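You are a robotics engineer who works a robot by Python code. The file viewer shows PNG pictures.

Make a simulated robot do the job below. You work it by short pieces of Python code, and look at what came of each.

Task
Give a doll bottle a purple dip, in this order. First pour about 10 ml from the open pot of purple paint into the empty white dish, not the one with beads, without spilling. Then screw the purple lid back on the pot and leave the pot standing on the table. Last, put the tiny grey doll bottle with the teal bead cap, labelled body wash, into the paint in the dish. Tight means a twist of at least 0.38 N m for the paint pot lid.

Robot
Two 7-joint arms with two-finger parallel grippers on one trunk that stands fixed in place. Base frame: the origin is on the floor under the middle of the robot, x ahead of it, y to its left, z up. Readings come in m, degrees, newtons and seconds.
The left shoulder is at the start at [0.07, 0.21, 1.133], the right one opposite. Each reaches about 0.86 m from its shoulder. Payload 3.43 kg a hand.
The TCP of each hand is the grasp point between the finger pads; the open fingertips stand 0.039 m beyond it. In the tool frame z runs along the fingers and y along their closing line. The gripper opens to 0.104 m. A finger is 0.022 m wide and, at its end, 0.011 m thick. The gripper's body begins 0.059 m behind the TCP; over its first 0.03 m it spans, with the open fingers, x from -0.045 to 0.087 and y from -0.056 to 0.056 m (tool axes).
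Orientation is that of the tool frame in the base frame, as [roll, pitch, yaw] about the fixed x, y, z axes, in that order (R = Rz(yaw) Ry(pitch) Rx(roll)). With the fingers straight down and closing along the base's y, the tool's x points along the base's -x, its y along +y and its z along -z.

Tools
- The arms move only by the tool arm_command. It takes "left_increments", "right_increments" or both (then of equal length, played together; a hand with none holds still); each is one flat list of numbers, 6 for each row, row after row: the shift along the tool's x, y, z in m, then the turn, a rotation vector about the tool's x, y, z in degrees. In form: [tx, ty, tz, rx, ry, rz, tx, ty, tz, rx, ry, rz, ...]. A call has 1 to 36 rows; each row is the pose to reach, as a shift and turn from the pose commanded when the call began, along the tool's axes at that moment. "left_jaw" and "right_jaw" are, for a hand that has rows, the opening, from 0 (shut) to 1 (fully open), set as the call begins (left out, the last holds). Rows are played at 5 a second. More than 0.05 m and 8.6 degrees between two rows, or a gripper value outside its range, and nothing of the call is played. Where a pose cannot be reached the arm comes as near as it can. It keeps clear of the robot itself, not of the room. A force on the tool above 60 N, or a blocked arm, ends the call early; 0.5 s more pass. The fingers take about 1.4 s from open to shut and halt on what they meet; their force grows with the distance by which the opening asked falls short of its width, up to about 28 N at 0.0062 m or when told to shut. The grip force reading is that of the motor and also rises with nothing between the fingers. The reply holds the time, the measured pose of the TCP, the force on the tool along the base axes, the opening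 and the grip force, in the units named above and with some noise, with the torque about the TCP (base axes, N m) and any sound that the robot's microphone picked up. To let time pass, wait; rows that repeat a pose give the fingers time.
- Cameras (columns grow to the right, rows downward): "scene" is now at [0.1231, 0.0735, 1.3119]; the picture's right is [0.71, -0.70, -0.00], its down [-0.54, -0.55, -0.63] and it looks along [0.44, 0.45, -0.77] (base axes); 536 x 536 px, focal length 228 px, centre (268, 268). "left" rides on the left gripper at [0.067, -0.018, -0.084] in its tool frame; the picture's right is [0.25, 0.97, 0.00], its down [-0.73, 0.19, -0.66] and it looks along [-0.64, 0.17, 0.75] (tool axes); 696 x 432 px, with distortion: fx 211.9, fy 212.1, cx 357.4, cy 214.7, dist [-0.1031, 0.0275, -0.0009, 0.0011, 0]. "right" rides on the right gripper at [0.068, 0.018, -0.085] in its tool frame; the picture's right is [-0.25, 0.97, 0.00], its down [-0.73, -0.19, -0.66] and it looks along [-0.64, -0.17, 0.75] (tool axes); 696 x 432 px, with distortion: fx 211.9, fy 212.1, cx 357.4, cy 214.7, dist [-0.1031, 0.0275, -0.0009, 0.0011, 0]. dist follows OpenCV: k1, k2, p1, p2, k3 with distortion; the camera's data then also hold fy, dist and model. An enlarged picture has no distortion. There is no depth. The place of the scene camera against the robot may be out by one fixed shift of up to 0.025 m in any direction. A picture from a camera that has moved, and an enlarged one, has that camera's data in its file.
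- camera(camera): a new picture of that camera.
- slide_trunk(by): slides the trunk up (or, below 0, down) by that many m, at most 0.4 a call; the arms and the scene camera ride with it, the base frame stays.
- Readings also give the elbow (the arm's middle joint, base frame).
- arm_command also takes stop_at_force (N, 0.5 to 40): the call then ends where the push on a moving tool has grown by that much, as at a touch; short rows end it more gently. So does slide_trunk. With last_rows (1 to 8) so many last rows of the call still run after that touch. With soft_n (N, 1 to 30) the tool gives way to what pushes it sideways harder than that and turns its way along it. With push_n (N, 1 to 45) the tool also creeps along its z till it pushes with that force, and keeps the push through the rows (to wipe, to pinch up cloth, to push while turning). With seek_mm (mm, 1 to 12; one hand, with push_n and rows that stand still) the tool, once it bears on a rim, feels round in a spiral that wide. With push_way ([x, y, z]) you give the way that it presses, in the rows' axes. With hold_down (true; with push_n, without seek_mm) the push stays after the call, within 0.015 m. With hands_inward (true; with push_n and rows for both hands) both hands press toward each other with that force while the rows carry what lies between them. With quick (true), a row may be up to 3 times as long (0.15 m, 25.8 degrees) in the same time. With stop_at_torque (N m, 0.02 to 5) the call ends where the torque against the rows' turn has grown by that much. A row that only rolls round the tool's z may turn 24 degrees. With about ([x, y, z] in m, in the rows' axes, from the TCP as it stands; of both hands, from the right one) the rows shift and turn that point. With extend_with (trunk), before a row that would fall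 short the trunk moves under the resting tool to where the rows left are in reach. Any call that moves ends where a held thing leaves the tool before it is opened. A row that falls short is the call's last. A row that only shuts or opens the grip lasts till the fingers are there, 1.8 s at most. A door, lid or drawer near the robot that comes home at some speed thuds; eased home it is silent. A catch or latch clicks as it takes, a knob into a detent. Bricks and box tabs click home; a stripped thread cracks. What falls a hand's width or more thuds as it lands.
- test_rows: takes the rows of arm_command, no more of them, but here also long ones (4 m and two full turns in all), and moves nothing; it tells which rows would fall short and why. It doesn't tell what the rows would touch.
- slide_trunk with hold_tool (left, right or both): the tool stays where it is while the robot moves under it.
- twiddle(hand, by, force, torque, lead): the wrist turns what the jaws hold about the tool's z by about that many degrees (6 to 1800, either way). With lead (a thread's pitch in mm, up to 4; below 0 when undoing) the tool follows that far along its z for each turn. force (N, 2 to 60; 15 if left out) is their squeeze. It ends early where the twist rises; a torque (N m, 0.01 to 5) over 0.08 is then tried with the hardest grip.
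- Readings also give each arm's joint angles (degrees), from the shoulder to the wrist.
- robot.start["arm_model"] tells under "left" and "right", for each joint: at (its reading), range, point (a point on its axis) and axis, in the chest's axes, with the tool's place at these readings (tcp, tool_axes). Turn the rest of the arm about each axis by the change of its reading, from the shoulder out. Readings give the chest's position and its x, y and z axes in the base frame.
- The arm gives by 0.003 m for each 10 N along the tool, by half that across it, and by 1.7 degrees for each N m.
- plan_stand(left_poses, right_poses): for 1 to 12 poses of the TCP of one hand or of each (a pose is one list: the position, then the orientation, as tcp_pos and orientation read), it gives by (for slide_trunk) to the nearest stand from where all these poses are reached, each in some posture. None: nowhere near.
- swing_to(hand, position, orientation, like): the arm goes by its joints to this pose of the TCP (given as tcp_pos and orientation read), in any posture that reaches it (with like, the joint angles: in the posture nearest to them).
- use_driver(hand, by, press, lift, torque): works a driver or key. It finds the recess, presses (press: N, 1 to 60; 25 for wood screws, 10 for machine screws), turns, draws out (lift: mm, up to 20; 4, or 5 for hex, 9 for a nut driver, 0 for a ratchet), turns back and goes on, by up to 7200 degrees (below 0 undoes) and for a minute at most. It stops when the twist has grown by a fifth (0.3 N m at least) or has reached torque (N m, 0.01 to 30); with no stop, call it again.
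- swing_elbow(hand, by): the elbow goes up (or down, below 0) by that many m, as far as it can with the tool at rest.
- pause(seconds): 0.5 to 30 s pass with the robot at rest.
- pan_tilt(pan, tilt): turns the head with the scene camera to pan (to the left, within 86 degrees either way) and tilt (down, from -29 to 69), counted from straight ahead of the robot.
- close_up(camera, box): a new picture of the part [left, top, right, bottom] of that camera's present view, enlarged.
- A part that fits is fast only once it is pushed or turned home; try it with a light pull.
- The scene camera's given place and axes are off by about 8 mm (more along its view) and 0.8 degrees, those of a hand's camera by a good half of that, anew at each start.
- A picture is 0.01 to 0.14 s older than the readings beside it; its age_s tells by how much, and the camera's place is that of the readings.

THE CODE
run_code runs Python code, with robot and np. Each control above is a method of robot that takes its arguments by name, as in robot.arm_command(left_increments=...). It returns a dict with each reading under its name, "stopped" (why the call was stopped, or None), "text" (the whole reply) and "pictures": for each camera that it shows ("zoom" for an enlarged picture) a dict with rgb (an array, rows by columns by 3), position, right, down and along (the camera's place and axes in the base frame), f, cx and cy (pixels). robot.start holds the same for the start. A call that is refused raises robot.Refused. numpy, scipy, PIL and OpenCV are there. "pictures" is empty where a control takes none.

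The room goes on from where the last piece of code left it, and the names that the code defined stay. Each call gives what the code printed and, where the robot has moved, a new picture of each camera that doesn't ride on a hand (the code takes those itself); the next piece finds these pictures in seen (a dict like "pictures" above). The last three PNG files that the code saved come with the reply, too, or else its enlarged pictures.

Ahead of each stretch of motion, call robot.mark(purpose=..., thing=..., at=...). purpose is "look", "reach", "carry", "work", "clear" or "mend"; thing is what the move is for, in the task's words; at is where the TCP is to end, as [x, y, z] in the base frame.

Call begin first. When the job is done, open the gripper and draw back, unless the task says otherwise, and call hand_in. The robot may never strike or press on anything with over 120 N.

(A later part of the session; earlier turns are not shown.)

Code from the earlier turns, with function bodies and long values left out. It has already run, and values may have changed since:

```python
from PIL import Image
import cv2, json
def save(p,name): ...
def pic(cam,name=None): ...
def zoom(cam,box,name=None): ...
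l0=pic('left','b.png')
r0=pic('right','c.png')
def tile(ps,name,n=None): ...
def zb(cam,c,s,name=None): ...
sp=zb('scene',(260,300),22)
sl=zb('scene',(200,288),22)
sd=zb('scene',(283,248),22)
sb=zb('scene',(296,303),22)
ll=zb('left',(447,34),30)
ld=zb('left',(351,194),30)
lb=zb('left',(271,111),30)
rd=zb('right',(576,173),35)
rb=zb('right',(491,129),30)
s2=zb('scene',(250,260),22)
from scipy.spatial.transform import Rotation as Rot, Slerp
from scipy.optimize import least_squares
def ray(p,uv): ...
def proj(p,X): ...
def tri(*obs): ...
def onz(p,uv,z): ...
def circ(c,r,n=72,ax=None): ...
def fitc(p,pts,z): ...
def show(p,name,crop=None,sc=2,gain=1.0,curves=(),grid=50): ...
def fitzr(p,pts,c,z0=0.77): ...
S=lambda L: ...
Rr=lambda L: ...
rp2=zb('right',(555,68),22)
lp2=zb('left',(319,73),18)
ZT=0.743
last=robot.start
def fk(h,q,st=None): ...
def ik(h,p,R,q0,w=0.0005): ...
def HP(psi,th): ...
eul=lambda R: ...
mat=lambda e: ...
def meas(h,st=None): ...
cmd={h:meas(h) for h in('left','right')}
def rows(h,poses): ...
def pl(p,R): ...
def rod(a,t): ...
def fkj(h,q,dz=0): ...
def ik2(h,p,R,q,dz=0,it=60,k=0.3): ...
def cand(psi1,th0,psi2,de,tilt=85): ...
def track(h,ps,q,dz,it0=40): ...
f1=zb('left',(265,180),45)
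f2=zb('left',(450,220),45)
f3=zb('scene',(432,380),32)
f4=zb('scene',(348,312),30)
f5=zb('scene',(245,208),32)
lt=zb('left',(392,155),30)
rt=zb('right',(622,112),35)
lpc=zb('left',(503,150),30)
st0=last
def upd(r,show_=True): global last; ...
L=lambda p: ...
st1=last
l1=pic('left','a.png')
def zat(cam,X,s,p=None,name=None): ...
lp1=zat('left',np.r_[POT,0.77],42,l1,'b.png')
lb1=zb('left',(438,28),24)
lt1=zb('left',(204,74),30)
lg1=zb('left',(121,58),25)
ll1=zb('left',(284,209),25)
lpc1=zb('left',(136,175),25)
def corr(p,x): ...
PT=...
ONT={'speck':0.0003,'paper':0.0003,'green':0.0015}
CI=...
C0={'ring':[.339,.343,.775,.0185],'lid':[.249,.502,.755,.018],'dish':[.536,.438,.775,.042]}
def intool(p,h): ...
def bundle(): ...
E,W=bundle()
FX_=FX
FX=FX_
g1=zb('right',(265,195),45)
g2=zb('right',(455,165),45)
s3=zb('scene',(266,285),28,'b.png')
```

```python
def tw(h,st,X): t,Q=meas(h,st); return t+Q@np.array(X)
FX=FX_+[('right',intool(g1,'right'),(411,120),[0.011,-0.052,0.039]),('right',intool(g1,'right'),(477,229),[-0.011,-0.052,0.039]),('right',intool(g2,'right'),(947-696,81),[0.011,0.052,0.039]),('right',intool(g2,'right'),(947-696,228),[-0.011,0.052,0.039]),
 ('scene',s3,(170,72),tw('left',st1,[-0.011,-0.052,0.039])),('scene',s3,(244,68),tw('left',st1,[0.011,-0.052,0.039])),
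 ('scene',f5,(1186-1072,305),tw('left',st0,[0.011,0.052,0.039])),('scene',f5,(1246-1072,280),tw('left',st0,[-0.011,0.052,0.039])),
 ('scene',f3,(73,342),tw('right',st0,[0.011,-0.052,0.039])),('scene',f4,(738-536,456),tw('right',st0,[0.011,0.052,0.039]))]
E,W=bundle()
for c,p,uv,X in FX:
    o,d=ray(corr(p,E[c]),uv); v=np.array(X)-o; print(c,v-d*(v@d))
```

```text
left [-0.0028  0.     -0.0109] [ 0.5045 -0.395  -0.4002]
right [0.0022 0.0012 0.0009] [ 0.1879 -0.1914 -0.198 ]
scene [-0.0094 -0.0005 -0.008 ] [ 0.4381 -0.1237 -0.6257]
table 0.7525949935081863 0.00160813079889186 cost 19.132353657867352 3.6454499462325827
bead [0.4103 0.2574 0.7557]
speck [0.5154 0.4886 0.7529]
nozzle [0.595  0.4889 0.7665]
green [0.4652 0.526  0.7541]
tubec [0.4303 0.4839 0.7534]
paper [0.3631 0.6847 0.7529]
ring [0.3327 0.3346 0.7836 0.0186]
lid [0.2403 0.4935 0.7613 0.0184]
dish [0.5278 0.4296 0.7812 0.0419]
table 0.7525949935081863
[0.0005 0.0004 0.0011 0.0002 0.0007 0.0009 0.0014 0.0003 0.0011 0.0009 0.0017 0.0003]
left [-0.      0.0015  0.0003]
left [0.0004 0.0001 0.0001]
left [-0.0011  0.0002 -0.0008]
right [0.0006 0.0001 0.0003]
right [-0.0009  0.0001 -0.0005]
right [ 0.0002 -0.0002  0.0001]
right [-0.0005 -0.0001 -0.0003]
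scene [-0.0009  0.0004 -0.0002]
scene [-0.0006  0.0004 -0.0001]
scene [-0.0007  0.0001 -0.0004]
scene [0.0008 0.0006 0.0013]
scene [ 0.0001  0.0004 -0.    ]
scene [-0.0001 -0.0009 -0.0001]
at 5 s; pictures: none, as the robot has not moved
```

```python
ZT=0.7526; POT=W['ring'][:2].copy(); DISH=W['dish'][:2].copy(); LID=W['lid'][:2].copy()
def pourtest(psi2,tilt=90):
    R=HP(-30,100); g=np.r_[POT,ZT+0.019]-0.03*R[:,2]
    ps=[(g,R),(g+[0,0,0.03],R)]
    c=np.r_[DISH,0.815]+0.025*HP(psi2,0)[:,2]
    for s in np.linspace(0,1,5)[1:]:
        Q=HP(-30+(psi2+30)*s,100-20*s); ps.append(((g+[0,0,0.03])*(1-s)+s*(c-0.03*Q[:,2]),Q))
    for a in range(30,tilt+1,10):
        Q=HP(psi2,100-a); ps.append((c-0.03*Q[:,2],Q))
    return ps+ps[-2::-1]
for psi2 in (-20,-30,-45): print(psi2,robot.test_rows(left_increments=rows('left',pourtest(psi2)))['text'])
```

```text
-20 every row is in reach
-30 every row is in reach
-45 every row is in reach
at 5 s; pictures: scene
```

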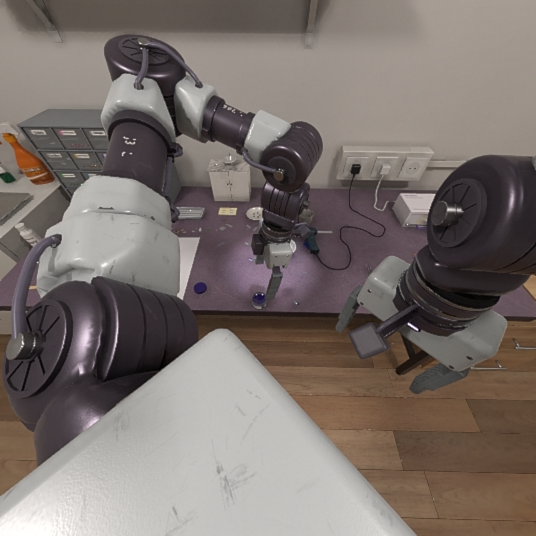

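```python
def ease(n): 
    t=np.linspace(0,1,n+1)[1:]; return 0.5*t+0.5*(3*t**2-2*t**3)
def line(h,p,R=None,n=None,v=0.025,w=6):
    p0,R0=cmd[h]; R=R0 if R is None else R; p=np.array(p)
    rv=Rot.from_matrix(R@R0.T).as_rotvec()
    n=n or max(1,int(np.ceil(max(np.linalg.norm(p-p0)/v,np.degrees(np.linalg.norm(rv))/w))))
    return [(p0+(p-p0)*s,Rot.from_rotvec(rv*s).as_matrix()@R0) for s in ease(n)]
def go(left=None,right=None,show_=True,**kw):
    a={}
    if left: a['left_increments']=rows('left',left)
    if right: a['right_increments']=rows('right',right)
    r=upd(robot.arm_command(**a,**kw),show_)
    for h,ps in (('left',left),('right',right)):
        if ps:
            cmd[h]=ps[-1] if not r['stopped'] else meas(h)
            if show_: print(h,'err',meas(h)[0]-ps[-1][0],Rot.from_matrix(meas(h)[1]@ps[-1][1].T).as_rotvec(degrees=True))
    return r
R=HP(-30,100); g=np.r_[POT,ZT+0.019]-0.027*R[:,2]
robot.mark(purpose='reach',thing='open pot of purple paint',at=L(g))
r=go(left=line('left',g-0.025*R[:,2]),left_jaw=0.58); st2=last
print(r['pictures'].keys())
l2=pic('left','a.png'); lp3=zb('left',(357,180),60,'b.png'); s4=zb('scene',(262,292),22,'c.png')
```

```text
t 6.5 stopped None
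left [0.3405, 0.3286, 0.8221] [-179.9, 10.0, -30.0] [0.4, -0.3, 0.1] [0.02, 0.0, 0.03] 0.0607 0.0 [109.0, 55.1, -127.6, 130.0, -74.0, 0.9, -49.5]
right [0.3046, 0.0509, 1.03] [-179.9, -0.1, -179.9] [-0.3, -0.4, 0.7] [0.01, -0.01, 0.03] 0.1041 0.0 [128.9, 0.1, -90.1, 123.5, -66.0, 31.4, -139.9]
chest [0.0038, 0.0022, 1.1324] {"left joints allow a turn about the tool's z of": [120.0, -220.0]}
left err [ 0.     -0.0015 -0.0007] [ 0.0853 -0.0492 -0.0174]
dict_keys([])
at 6 s; pictures: scene, a.png, b.png, c.png
```

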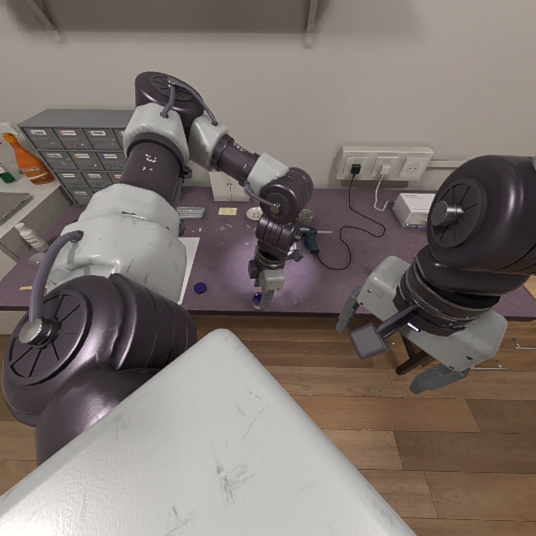

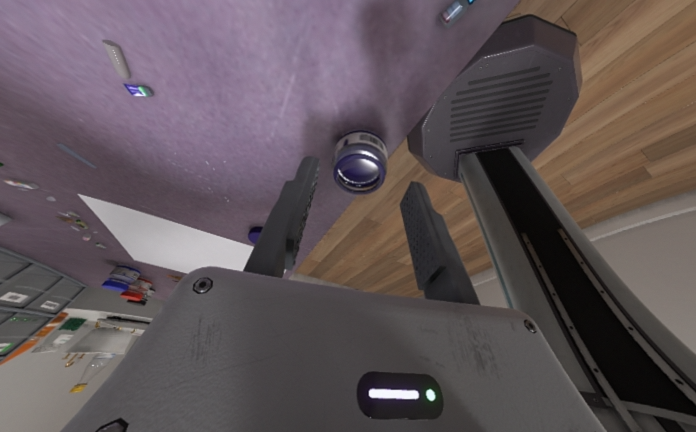

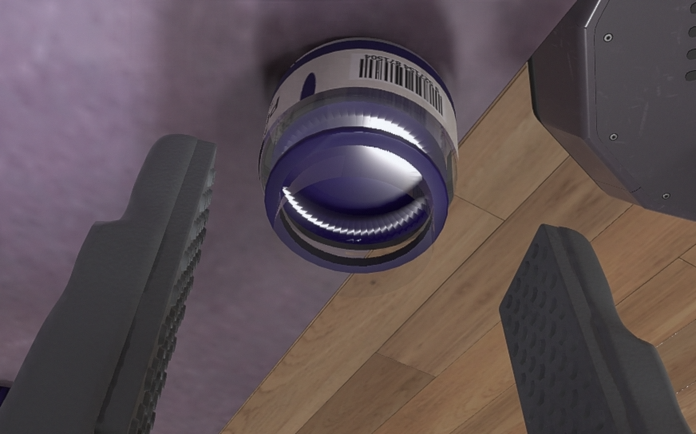

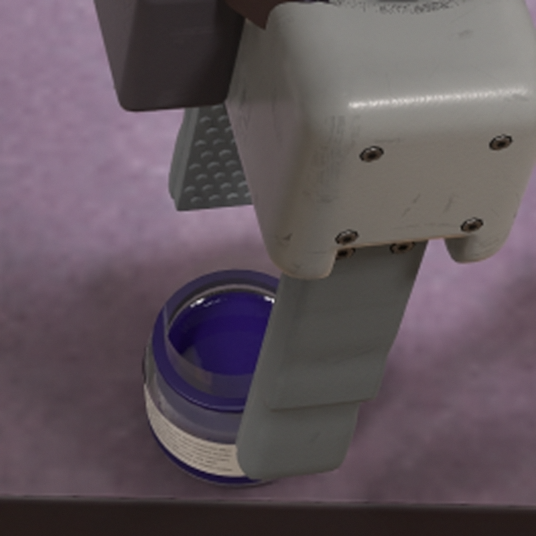

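```python
pt=corr(intool(lp3,'left'),E['left'])
for uv,x in (((216,143),.011),((543,224),.011),((499,308),-.011)):
    o,d=ray(pt,uv); print(o+d*(x-o[0])/d[0])
rpts=[(264,200),(448,197),(355,127),(357,273)]
print(fitc(corr(lp3,E['left']),rpts,0.7836))
CI['ring'].append(('left',lp3,rpts)); CI['ring'].append(('scene',s4,[(152,340),(238,270),(232,408)]))
FX.append(('scene',s4,(177,211),tw('left',st2,[-0.011,-0.0303,0.039])))
E,W=bundle()
lp4=zb('left',(360,164),36); show(lp4,'a.png',(130,10,560,430),2.4,1.5)
```

```text
[ 0.011  -0.032   0.0312]
[0.011  0.0302 0.0306]
[-0.011   0.0305  0.0321]
(array([0.3337, 0.3345, 0.0184]), 9e-05)
left [-0.0028  0.0001 -0.0103] [ 0.6288 -0.3732 -0.3567]
right [0.0023 0.0013 0.001 ] [ 0.2446 -0.2515 -0.2702]
scene [-0.0094 -0.0013 -0.0087] [ 0.3044 -0.1372 -0.6269]
table 0.751133460738603 0.0015557790643083275 cost 26.31642363463235 3.4418269818957627
bead [0.41   0.2572 0.7546]
speck [0.5153 0.4888 0.7514]
nozzle [0.595  0.4891 0.765 ]
green [0.4652 0.5265 0.7527]
tubec [0.4301 0.4843 0.7521]
paper [0.363  0.6855 0.7514]
ring [0.3324 0.3347 0.7823 0.0186]
lid [0.2398 0.494  0.7598 0.0185]
dish [0.5278 0.4298 0.7798 0.042 ]
table 0.751133460738603
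[0.0004 0.0004 0.0009 0.0002 0.0007 0.0009 0.0013 0.0003 0.0011 0.0009 0.0017 0.0003]
at 6 s; pictures: a.png
```

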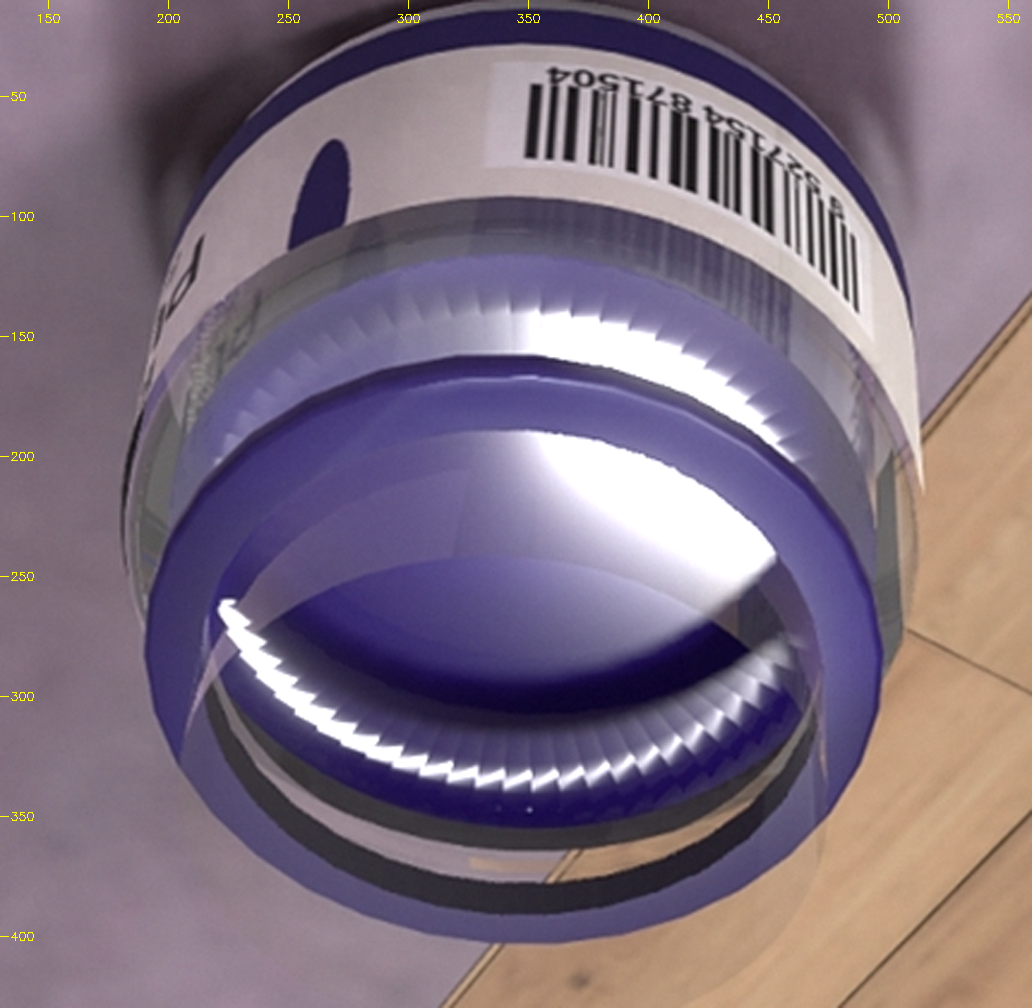

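```python
FX[-1]=('scene',s4,(177,211),tw('left',st2,[-0.011,-0.0303,0.031]))
E,W=bundle()
T=lambda L_:[(130+x/2.4-.5,10+y/2.4-.5) for x,y in L_]
pc=corr(lp4,E['left'])
c=fitc(pc,T([(146,660),(882,660),(520,372),(525,943),(250,462),(790,470)]),W['ring'][2]);print(c);c=c[0][:2]
print('paint',fitzr(pc,T([(510,255),(535,828),(170,500),(875,500),(300,315),(720,315),(330,770),(720,772)]),c))
print('label top',fitzr(pc,T([(510,197),(121,500),(535,850),(250,283),(800,290)]),c))
print('label bottom',fitzr(pc,T([(510,8),(300,80),(800,108)]),c))
print('neck top',fitzr(pc,T([(510,557),(183,750),(828,780),(290,608),(740,620),(760,940)]),c))
print('ring in top',fitzr(pc,T([(520,430),(205,680),(820,680),(530,914)]),c))
print('ring in bot',fitzr(pc,T([(530,883),(280,778),(750,800)]),c))
```

```text
left [-0.0028  0.0002 -0.0108] [ 0.548  -0.3907 -0.385 ]
right [0.0022 0.0012 0.001 ] [ 0.1863 -0.1972 -0.2191]
scene [-0.0093 -0.0006 -0.0082] [ 0.4167 -0.1323 -0.6296]
table 0.7522919995975779 0.0015501821522187088 cost 19.9742297970705 3.5996512202015105
bead [0.4102 0.2573 0.7555]
speck [0.5154 0.4887 0.7526]
nozzle [0.595  0.4889 0.7662]
green [0.4652 0.5261 0.7538]
tubec [0.4302 0.484  0.7531]
paper [0.3631 0.6849 0.7526]
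ring [0.3327 0.3347 0.783  0.0186]
lid [0.2402 0.4936 0.7609 0.0184]
dish [0.5278 0.4297 0.7809 0.0419]
table 0.7522919995975779
[0.0004 0.0004 0.0009 0.0002 0.0007 0.0009 0.0013 0.0003 0.0011 0.0009 0.0017 0.0003]
(array([0.3328, 0.3346, 0.0183]), 0.00029)
paint (array([0.7735, 0.0182]), 0.00056)
label top (array([0.7728, 0.0209]), 0.00027)
label bottom (array([0.7546, 0.0205]), 9e-05)
neck top (array([0.7922, 0.0154]), 0.00044)
ring in top (array([0.7836, 0.0154]), 0.00025)
ring in bot (array([0.782 , 0.0147]), 7e-05)
at 6 s; pictures: none, as the robot has not moved
```

```python
ZT=0.7523; POT=W['ring'][:2].copy(); DISH=W['dish'][:2].copy(); LID=W['lid'][:2].copy()
def read(n=6):
    global last
    rs=[robot.camera(camera='scene') for _ in range(n)]
    return rs
rs=read(3); print([ (r.get('left_tcp_pos'),r.get('clock')) for r in rs], rs[0].keys())
def campose(h,p=None):
    p=p or pic(h); q=intool(p,h)
    B=np.column_stack([p['right'],p['down'],p['along']]); Bt=np.column_stack([q['right'],q['down'],q['along']])
    Q=Rot.from_matrix(B@Bt.T).as_matrix(); return p['position']-Q@q['position'],Q
print([campose('left')[0] for _ in range(3)], cmd['left'][0])
```

```text
[(None, None), (None, None), (None, None)] dict_keys(['stopped', 'text', 'taken', 'pictures'])
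[array([0.3374, 0.328 , 0.8224]), array([0.3374, 0.328 , 0.8224]), array([0.3374, 0.328 , 0.8224])] [0.3405 0.3301 0.8228]
at 6 s; pictures: none, as the robot has not moved
```

```python
for p,s in ((l0,st0),(l1,st1),(l2,st2),(lp4,st2)):
    t,Q=meas('left',s); print(Q.T@(p['position']-t), Q.T@p['along'], campose('left',p)[0]-t, fk('left',s['left_joint angles'],s)[0]-t)
print(rs[0]['text']); print(s4['position'],s3['position'],sp['position'],pic('scene')['position'])
print(pic('right')['position'],r0['position'])
```

```text
[ 0.068  -0.019  -0.0837] [-0.6345  0.1699  0.7541] [0. 0. 0.] [-0.0033 -0.0017  0.0018]
[ 0.0667 -0.0154 -0.0853] [-0.6338  0.1684  0.7549] [-0.0025 -0.0025  0.0016] [-0.0028 -0.0021  0.0018]
[ 0.0657 -0.0167 -0.0836] [-0.6356  0.1676  0.7536] [-0.0031 -0.0006  0.0003] [-0.0026 -0.0017  0.0022]
[ 0.0657 -0.0167 -0.0836] [-0.6356  0.1676  0.7536] [-0.0031 -0.0006  0.0003] [-0.0026 -0.0017  0.0022]
taken
[0.1239 0.0731 1.3113] [0.1237 0.073  1.3113] [0.1231 0.0735 1.3119] [0.1239 0.0731 1.3113]
[0.238  0.0679 1.1147] [0.2378 0.068  1.1149]
at 6 s; pictures: none, as the robot has not moved
```

```python
NOM={'left':np.array([0.067,-0.018,-0.084]),'right':np.array([0.068,0.018,-0.085])}
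def intool(p,h):
    p0=l0 if h=='left' else r0; t,Q=meas(h,st0)
    return {**p,'position':NOM[h],'right':Q.T@p0['right'],'down':Q.T@p0['down'],'along':Q.T@p0['along']}
def tw(h,p,X): t,Q=campose(h,p); return t+Q@np.array(X)
FX=[('left',intool(f1,'left'),(470,63),[0.011,-0.052,0.039]),('left',intool(f2,'left'),(972-696,39),[0.011,0.052,0.039]),('left',intool(f2,'left'),(910-696,137),[-0.011,0.052,0.039]),
 ('right',intool(g1,'right'),(411,120),[0.011,-0.052,0.039]),('right',intool(g1,'right'),(477,229),[-0.011,-0.052,0.039]),('right',intool(g2,'right'),(947-696,81),[0.011,0.052,0.039]),('right',intool(g2,'right'),(947-696,228),[-0.011,0.052,0.039]),
 ('scene',s3,(170,72),tw('left',l1,[-0.011,-0.052,0.039])),('scene',s3,(244,68),tw('left',l1,[0.011,-0.052,0.039])),
 ('scene',f5,(1186-1072,305),tw('left',l0,[0.011,0.052,0.039])),('scene',f5,(1246-1072,280),tw('left',l0,[-0.011,0.052,0.039])),
 ('scene',f3,(73,342),tw('right',r0,[0.011,-0.052,0.039])),('scene',f4,(738-536,456),tw('right',r0,[0.011,0.052,0.039])),('scene',s4,(177,211),tw('left',l2,[-0.011,-0.0303,0.031]))]
E,W=bundle()
for p,s in ((l0,st0),(l1,st1),(l2,st2)): print(campose('left',p)[0]-meas('left',s)[0])
print(campose('right',r0)[0]-meas('right',st0)[0])
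```

```text
left [-0.0034 -0.0011 -0.0104] [ 0.4834 -0.2192 -0.4499]
right [0.0015 0.0024 0.002 ] [ 0.3099 -0.1262 -0.3835]
scene [-0.0074 -0.0006 -0.0084] [ 0.3437 -0.2992 -0.7361]
table 0.7504292132045255 0.001556523717010695 cost 19.767762976920682 3.46837582985602
bead [0.4106 0.2573 0.7536]
speck [0.5154 0.4895 0.7507]
nozzle [0.5953 0.49   0.7642]
green [0.465  0.5269 0.752 ]
tubec [0.43   0.4846 0.7514]
paper [0.3622 0.686  0.7507]
ring [0.3328 0.3347 0.7814 0.0186]
lid [0.2395 0.4937 0.7594 0.0185]
dish [0.528  0.4303 0.7791 0.042 ]
table 0.7504292132045255
[0.0004 0.0004 0.0009 0.0002 0.0007 0.0009 0.0013 0.0003 0.0011 0.0009 0.0017 0.0003]
[-0.001  -0.001  -0.0003]
[-0.0012 -0.0021  0.0012]
[-0.0018 -0.0002 -0.0001]
[ 0.0013 -0.001  -0.0004]
at 6 s; pictures: none, as the robot has not moved
```

```python
ZT=0.7508; POT=W['ring'][:2].copy(); DISH=W['dish'][:2].copy(); LID=W['lid'][:2].copy()
def sync(h): cmd[h]=(campose(h)[0],cmd[h][1])
sync('left')
g=np.r_[POT,ZT+0.015]-0.020*R[:,2]
robot.mark(purpose='reach',thing='open pot of purple paint',at=L(g))
r=go(left=line('left',g,n=3),left_jaw=0.51)
print(campose('left')[0]-g)
if not r['stopped'] and np.linalg.norm(r['left_contact_force'])<3:
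    r=go(left=[cmd['left']],left_jaw=0.3)
st3=last; gp=campose('left'); gcmd=cmd['left']; print(gp)
lp5=zb('left',(357,200),55,'a.png'); s5=zb('scene',(262,295),22,'b.png'); rp5=zb('right',(555,68),35,'c.png')
```

```text
t 7.5 stopped None
left [0.3371, 0.3354, 0.786] [180.0, 10.1, -30.0] [-0.8, 0.1, -0.4] [0.01, 0.01, 0.01] 0.0526 0.0 [103.8, 55.0, -130.2, 126.7, -70.0, -4.2, -52.5]
right [0.3046, 0.0509, 1.03] [-179.9, -0.1, -179.9] [-0.1, -0.5, -0.9] [-0.02, -0.02, 0.02] 0.1041 0.1 [128.8, 0.1, -90.1, 123.5, -66.0, 31.4, -139.8]
chest [0.0038, 0.0022, 1.1326] {"left joints allow a turn about the tool's z of": [120.0, -220.0]}
left err [0.0013 0.0024 0.0005] [0.05   0.0866 0.    ]
[-0.0004  0.0014  0.0003]
t 8.5 stopped None
left [0.3374, 0.3353, 0.7858] [179.9, 10.1, -30.0] [-0.4, -0.2, -0.5] [0.04, 0.01, -0.01] 0.0408 26.4 [103.8, 55.0, -130.2, 126.6, -69.9, -4.2, -52.7]
right [0.3046, 0.0509, 1.03] [-179.9, -0.1, -179.9] [-0.1, 0.0, -0.4] [-0.01, -0.01, 0.04] 0.1041 0.1 [128.9, 0.1, -90.2, 123.5, -66.0, 31.4, -139.9]
chest [0.0037, 0.0023, 1.1326] {'left_mean force': [0.02, -0.29, -0.02], 'right_mean force': [0.27, 0.05, 0.0], "left joints allow a turn about the tool's z of": [120.0, -220.0]}
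left err [0.0016 0.0023 0.0003] [-0.0353  0.1358  0.0175]
(array([0.3356, 0.3343, 0.7856]), array([[ 0.8518, -0.5013, -0.1521],
       [-0.4934, -0.8653,  0.0884],
       [-0.1759, -0.0002, -0.9844]]))
at 9 s; pictures: scene, a.png, b.png, c.png
```

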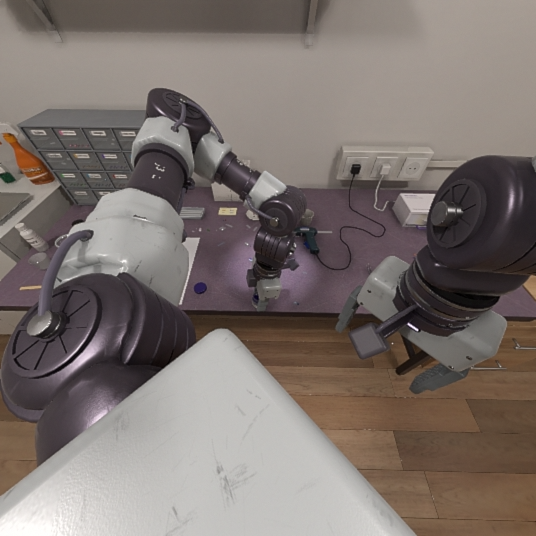

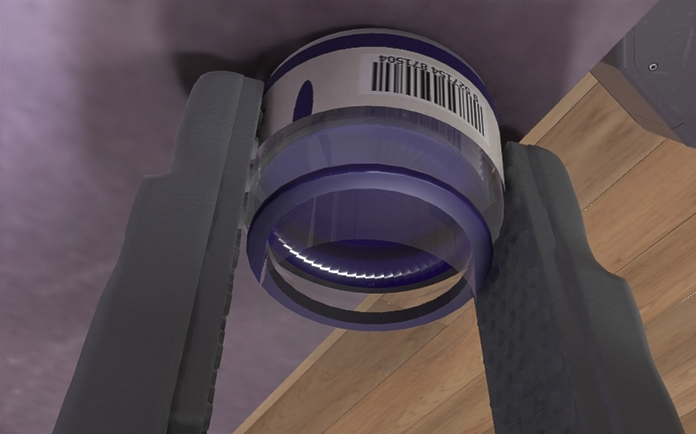

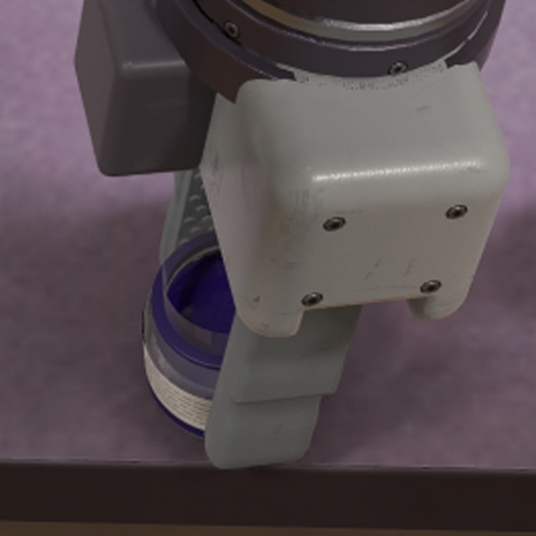

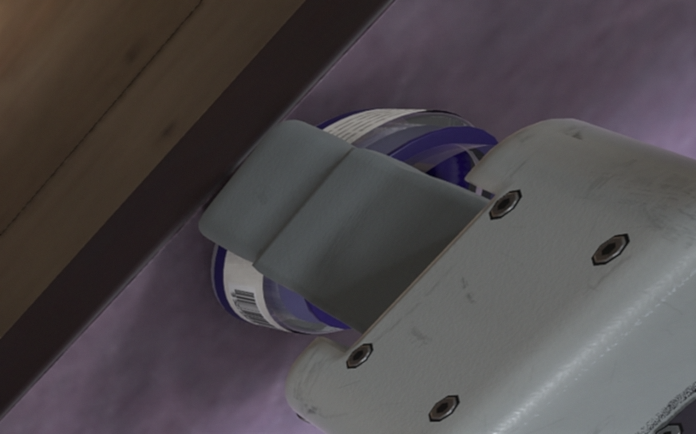

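```python
pt=corr(intool(lp5,'left'),E['left'])
for uv,x in (((264,81),.011),((508,141),.011)):
    o,d=ray(pt,uv); print(o+d*(x-o[0])/d[0])
print(fitc(corr(lp5,E['left']),[(247,243),(494,255),(370,171),(370,331)],W['ring'][2]))
def enh(p,lo,hi,crop,sc):
    im=cv2.GaussianBlur(p['rgb'].astype(float),(0,0),1.0); im=np.clip((im-lo)/(hi-lo)*255,0,255).astype(np.uint8)
    return show({**p,'rgb':im},None,crop,sc)
tile([enh(ld,150,250,(190,90,510,370),2.2),enh(rd,130,235,(170,90,540,370),2.2)],'a.png'); tile([enh(sd,150,255,(100,120,450,400),3)],'b.png')
def capacity(al,prof,rl,H):
    al=np.radians(al); z=np.linspace(0,H,400); r=prof(z)
    x0=np.clip(rl-(H-z)/np.tan(al),-r,r)
    A=r*r*np.arccos(x0/r)-x0*np.sqrt(r*r-x0*x0); return A.mean()*H/1000
prof=lambda z:np.interp(z,[0,23,29,38],[18.7,18.7,14.5,14.5])
for a in range(35,90,5): print(a,round(capacity(a,prof,14.5,38),1),round(capacity(a,lambda z:0*z+18.7,18.7,38),1),round(capacity(a,lambda z:0*z+18.7,14.5,38),1))
```

```text
[ 0.011 -0.021  0.027]
[0.011  0.0199 0.0267]
(array([0.3335, 0.336 , 0.0183]), 0.00016)
35 28.5 27.3 30.5
40 26.4 24.5 28.3
45 24.0 21.2 25.7
50 21.0 17.5 22.6
55 17.8 14.1 19.3
60 14.8 11.0 16.2
65 12.0 8.2 13.3
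70 9.4 5.8 10.7
75 7.1 3.8 8.3
80 5.1 2.1 6.1
85 3.2 0.7 4.2
at 9 s; pictures: a.png, b.png
```

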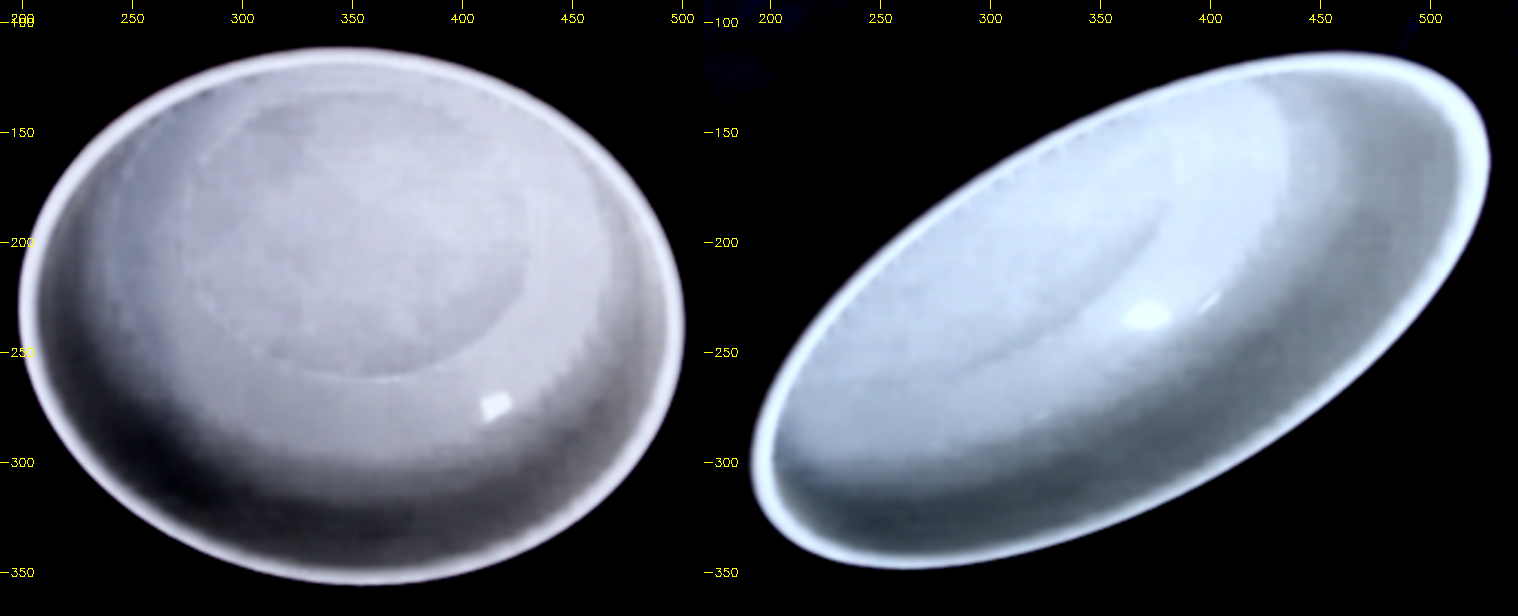

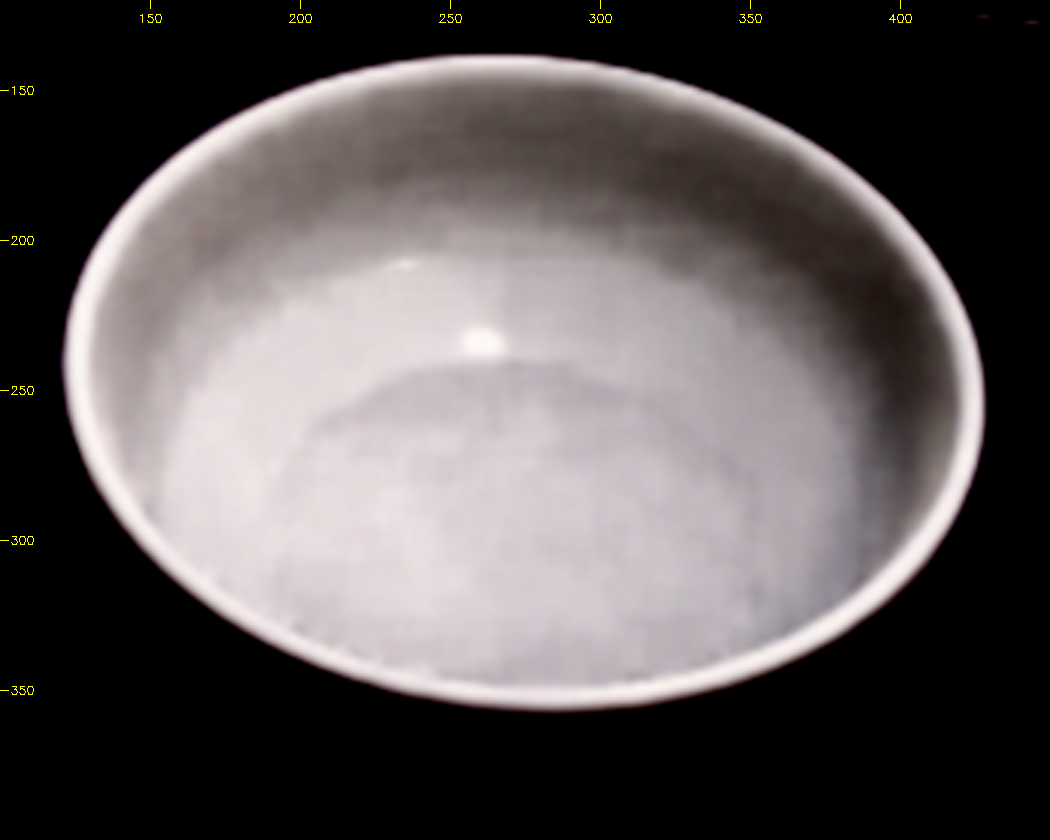

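```python
pc=corr(ld,E['left']); c=fitc(pc,CI['dish'][0][2],W['dish'][2])[0]
print(c,fitzr(pc,[(190+x/2.2,90+y/2.2) for x,y in [(370,380),(183,230),(531,230),(350,91)]],c[:2]))
pc=corr(sd,E['scene']); c=fitc(pc,CI['dish'][2][2],W['dish'][2])[0]
print(c,fitzr(pc,[(100+x/3,120+y/3) for x,y in [(505,360),(315,435),(752,500),(270,540),(757,600)]],c[:2]))
BASE_T=gp[1].T@(np.array([0.333,0.3356,ZT])-gp[0]); AX_T=gp[1].T@[0,0,1]; PD=-HP(-30,0)[:,2]; PD_T=gp[1].T@PD
LIP_T=BASE_T+0.040*AX_T+0.0155*PD_T; print(BASE_T,AX_T,LIP_T)
def pourpose(a):
    Q=HP(-30,100-a); ar=np.radians(a)
    lip=np.r_[DISH,0.786+0.040*np.cos(ar)+0.0055*np.sin(ar)]-0.003*PD
    return lip-Q@LIP_T,Q
sync('left')
sm=lambda t:(lambda u:3*u*u-2*u**3)(np.clip(t,0,1))
pe,Qe=pourpose(36); b0=cmd['left'][0]+R@BASE_T; b1=pe+Qe@BASE_T
ps=[]
N=20
for i in range(1,N+1):
    t=i/N; Q=HP(-30,100-36*sm((t-0.3)/0.7))
    b=b0+(b1-b0)*np.array([sm((t-0.08)/0.85)]*2+[sm(t/0.45)]); ps.append((b-Q@BASE_T,Q))
print(b1,robot.test_rows(left_increments=rows('left',ps))['text'])
robot.mark(purpose='carry',thing='open pot of purple paint',at=L(pe))
r=go(left=ps)
print(campose('left')[0]-pe)
l3=pic('left','a.png'); lz=zb('left',(357,235),60,'b.png'); sz=zb('scene',(283,244),22); rz=zb('right',(576,173),35); tile([sz,rz],'c.png')
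```

```text
[0.5278 0.4304 0.0419] (array([0.7585, 0.0228]), 6e-05)
[0.5281 0.4303 0.0422] (array([0.7574, 0.0231]), 0.0008)
[0.0032 0.0002 0.0348] [-0.1759 -0.0002 -0.9844] [-0.0191  0.0002 -0.0019]
[0.5619 0.4108 0.7984] every row is in reach
t 12.8 stopped None
left [0.5482, 0.4205, 0.8301] [180.0, -25.9, -29.8] [1.0, 0.0, 0.2] [-0.03, 0.01, 0.01] 0.0408 26.0 [101.1, 67.4, -119.2, 92.3, -45.0, 5.4, -93.5]
right [0.3046, 0.0509, 1.03] [-179.9, -0.1, -179.9] [0.8, -0.6, -0.6] [0.0, -0.03, -0.01] 0.1041 0.1 [128.8, 0.1, -90.2, 123.7, -66.0, 31.3, -139.8]
chest [0.0048, 0.0025, 1.1336] {"left joints allow a turn about the tool's z of": [80.0, -270.0]}
left err [0.0019 0.0005 0.0019] [0.0498 0.0867 0.2   ]
[0.0008 0.0006 0.0009]
at 14 s; pictures: scene, a.png, b.png, c.png
```

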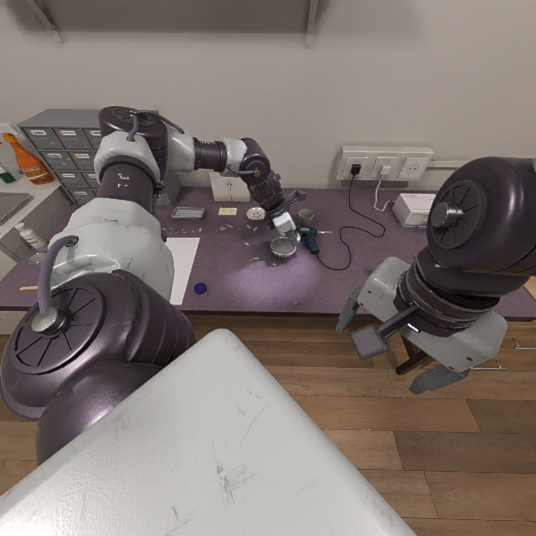

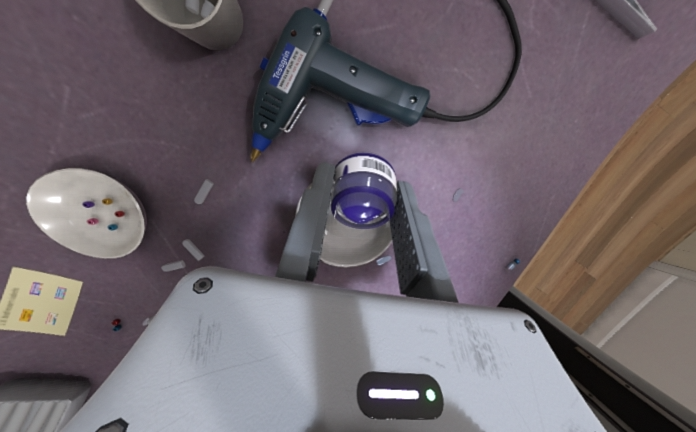

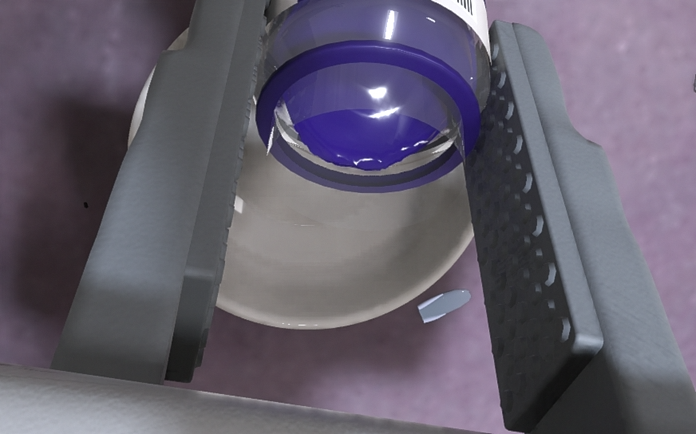

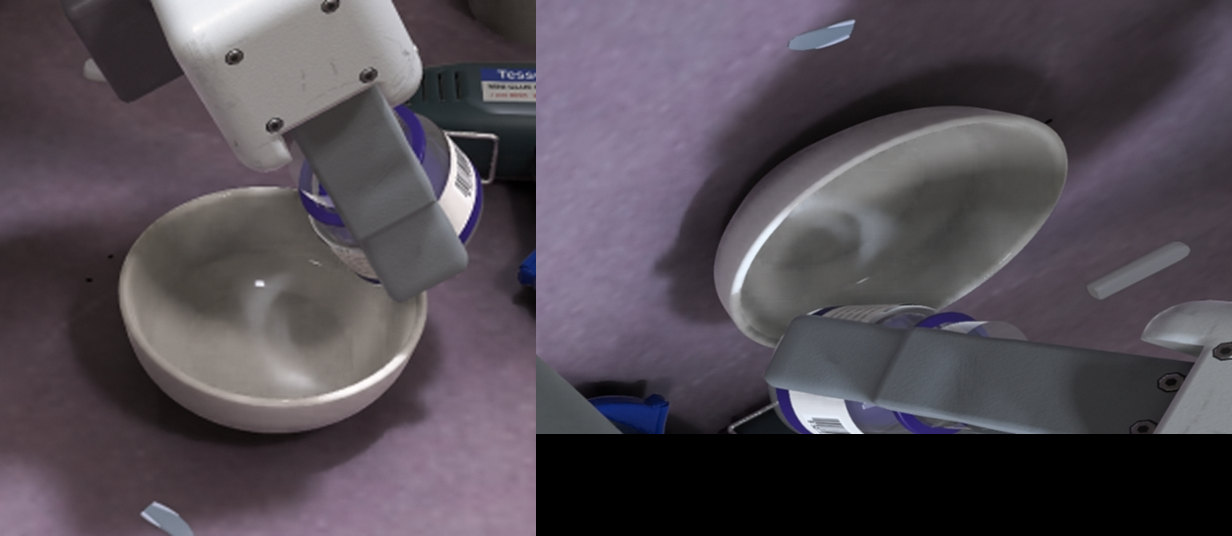

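```python
print(fitc(corr(lz,E['left']),[(130,135),(175,38),(225,306),(305,329),(400,305),(470,240)],W['dish'][2]), onz(corr(lz,E['left']),(86,204),ZT))
A=36
def tilt_to(a,n,hold=0):
    global A
    ps=[pourpose(A+(a-A)*s) for s in ease(n)]; ps+=[ps[-1]]*hold
    r=go(left=ps); A=a; return r
def look():
    global lz,sz,rz
    lz=zb('left',(357,225),60,'a.png'); sz=zb('scene',(283,244),22); rz=zb('right',(576,173),35); tile([sz,rz],'b.png')
robot.mark(purpose='work',thing='pour purple paint into the empty white dish',at=L(pourpose(68)[0]))
r=tilt_to(56,8); look()
```

```text
(array([0.5302, 0.4316, 0.0419]), 0.00038) [0.5294 0.4937 0.7508]
t 15.7 stopped None
left [0.5454, 0.4213, 0.8253] [-179.9, -45.9, -29.9] [-0.8, 0.2, 0.3] [0.0, -0.04, 0.0] 0.0408 26.0 [90.5, 78.0, -117.3, 97.4, -18.1, 5.6, -100.3]
right [0.3047, 0.0509, 1.03] [-179.9, -0.1, -179.9] [-1.0, -0.5, 0.4] [0.0, 0.0, -0.03] 0.1041 0.0 [128.8, 0.2, -90.2, 123.6, -66.0, 31.3, -139.9]
chest [0.0046, 0.0027, 1.1336] {"left joints allow a turn about the tool's z of": [70.0, -270.0]}
left err [ 0.002  -0.0004 -0.    ] [0.1102 0.0519 0.1719]
at 16 s; pictures: scene, a.png, b.png
```

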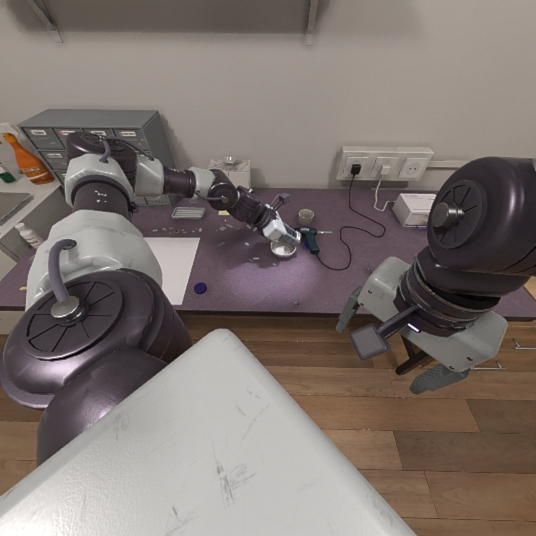

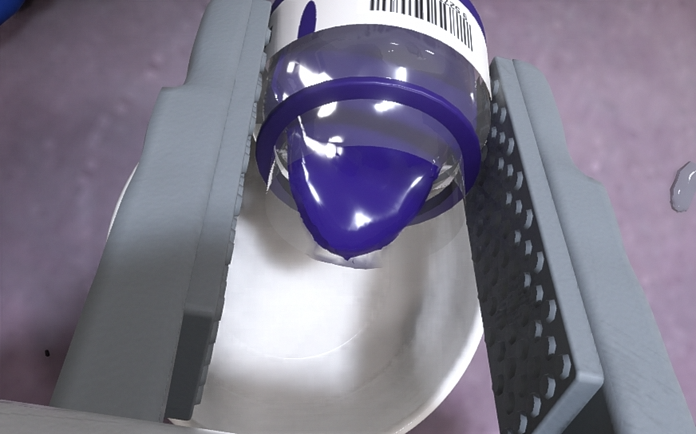

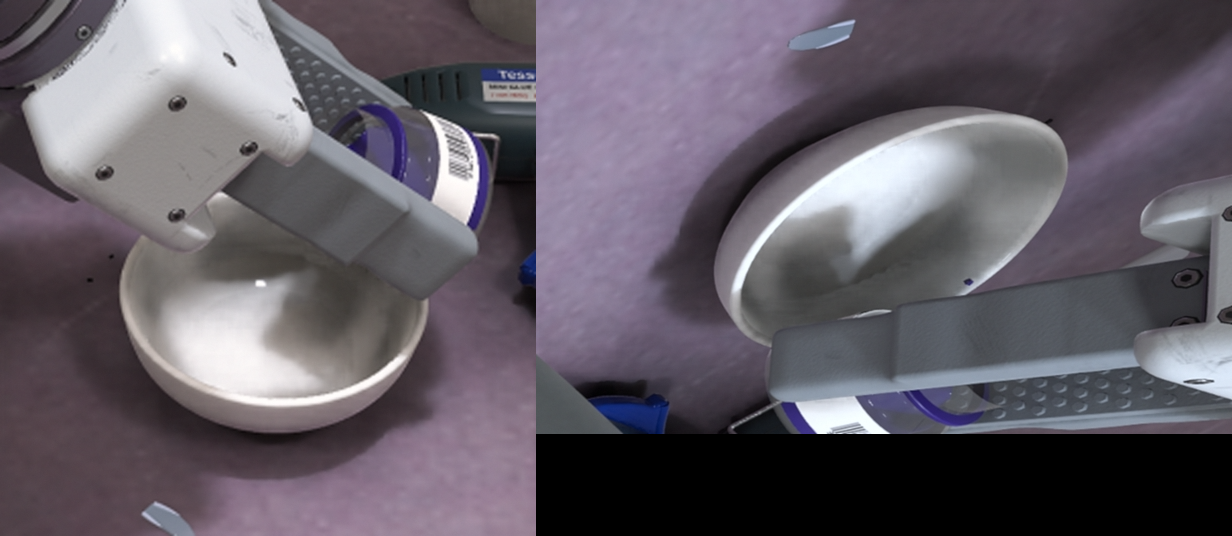

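```python
lz0=zb('left',(357,225),60,'c.png')
r=tilt_to(66,6,2); look()
```

```text
t 22.1 stopped None
left [0.543, 0.4231, 0.8222] [179.4, -56.1, -29.6] [0.4, 0.1, -0.2] [0.0, -0.03, 0.02] 0.0408 25.8 [82.8, 79.9, -117.8, 96.6, -0.8, 9.2, -102.3]
right [0.3047, 0.0509, 1.03] [-179.9, -0.1, -179.9] [-0.3, 0.1, -0.4] [-0.01, 0.01, 0.01] 0.1041 0.1 [128.8, 0.2, -90.2, 123.6, -66.0, 31.3, -139.9]
chest [0.0045, 0.0027, 1.1336] {'left_mean force': [-0.12, 0.41, -0.43], 'right_mean force': [-0.13, 0.15, -0.51], "left joints allow a turn about the tool's z of": [70.0, -270.0]}
left err [0.0017 0.0002 0.0002] [-0.3405  0.0798 -0.0977]
at 23 s; pictures: scene, c.png, a.png, b.png
```

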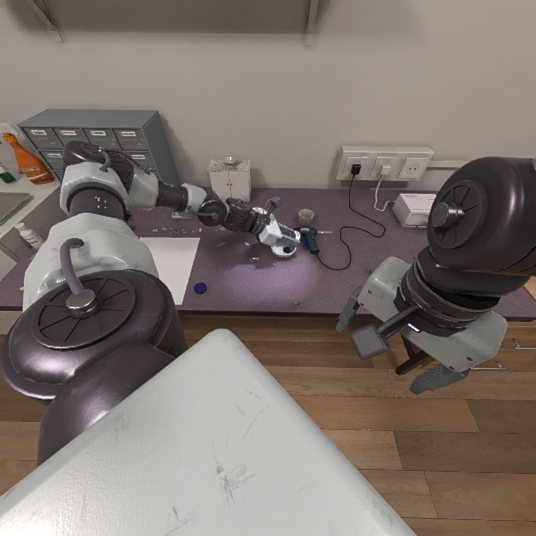

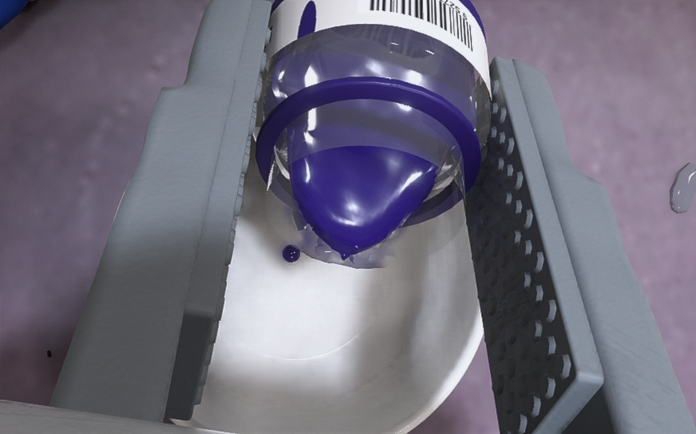

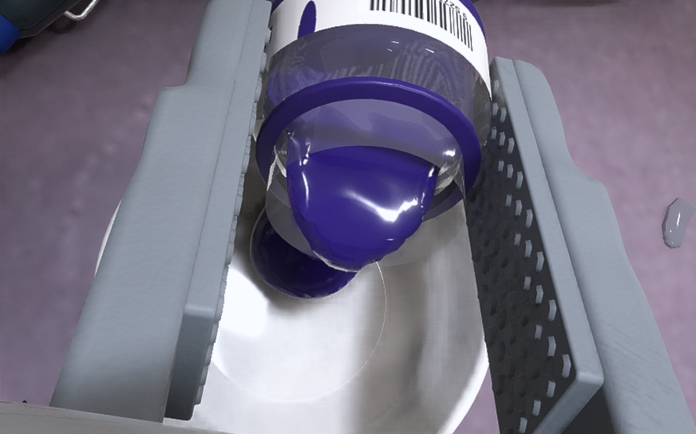

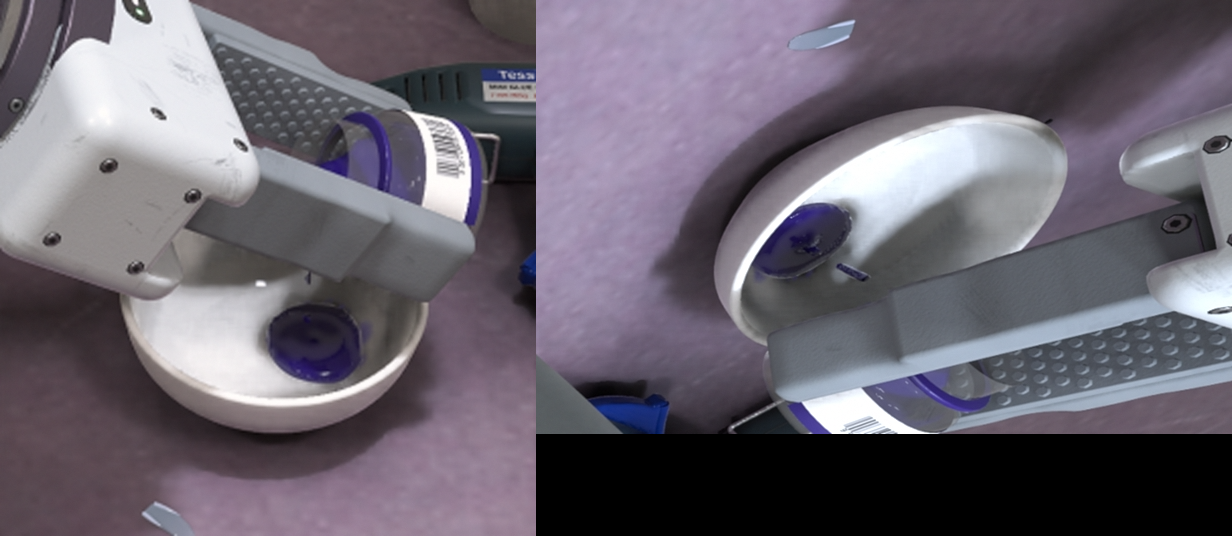

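```python
look()
```

```text
at 27 s; pictures: a.png, b.png
```

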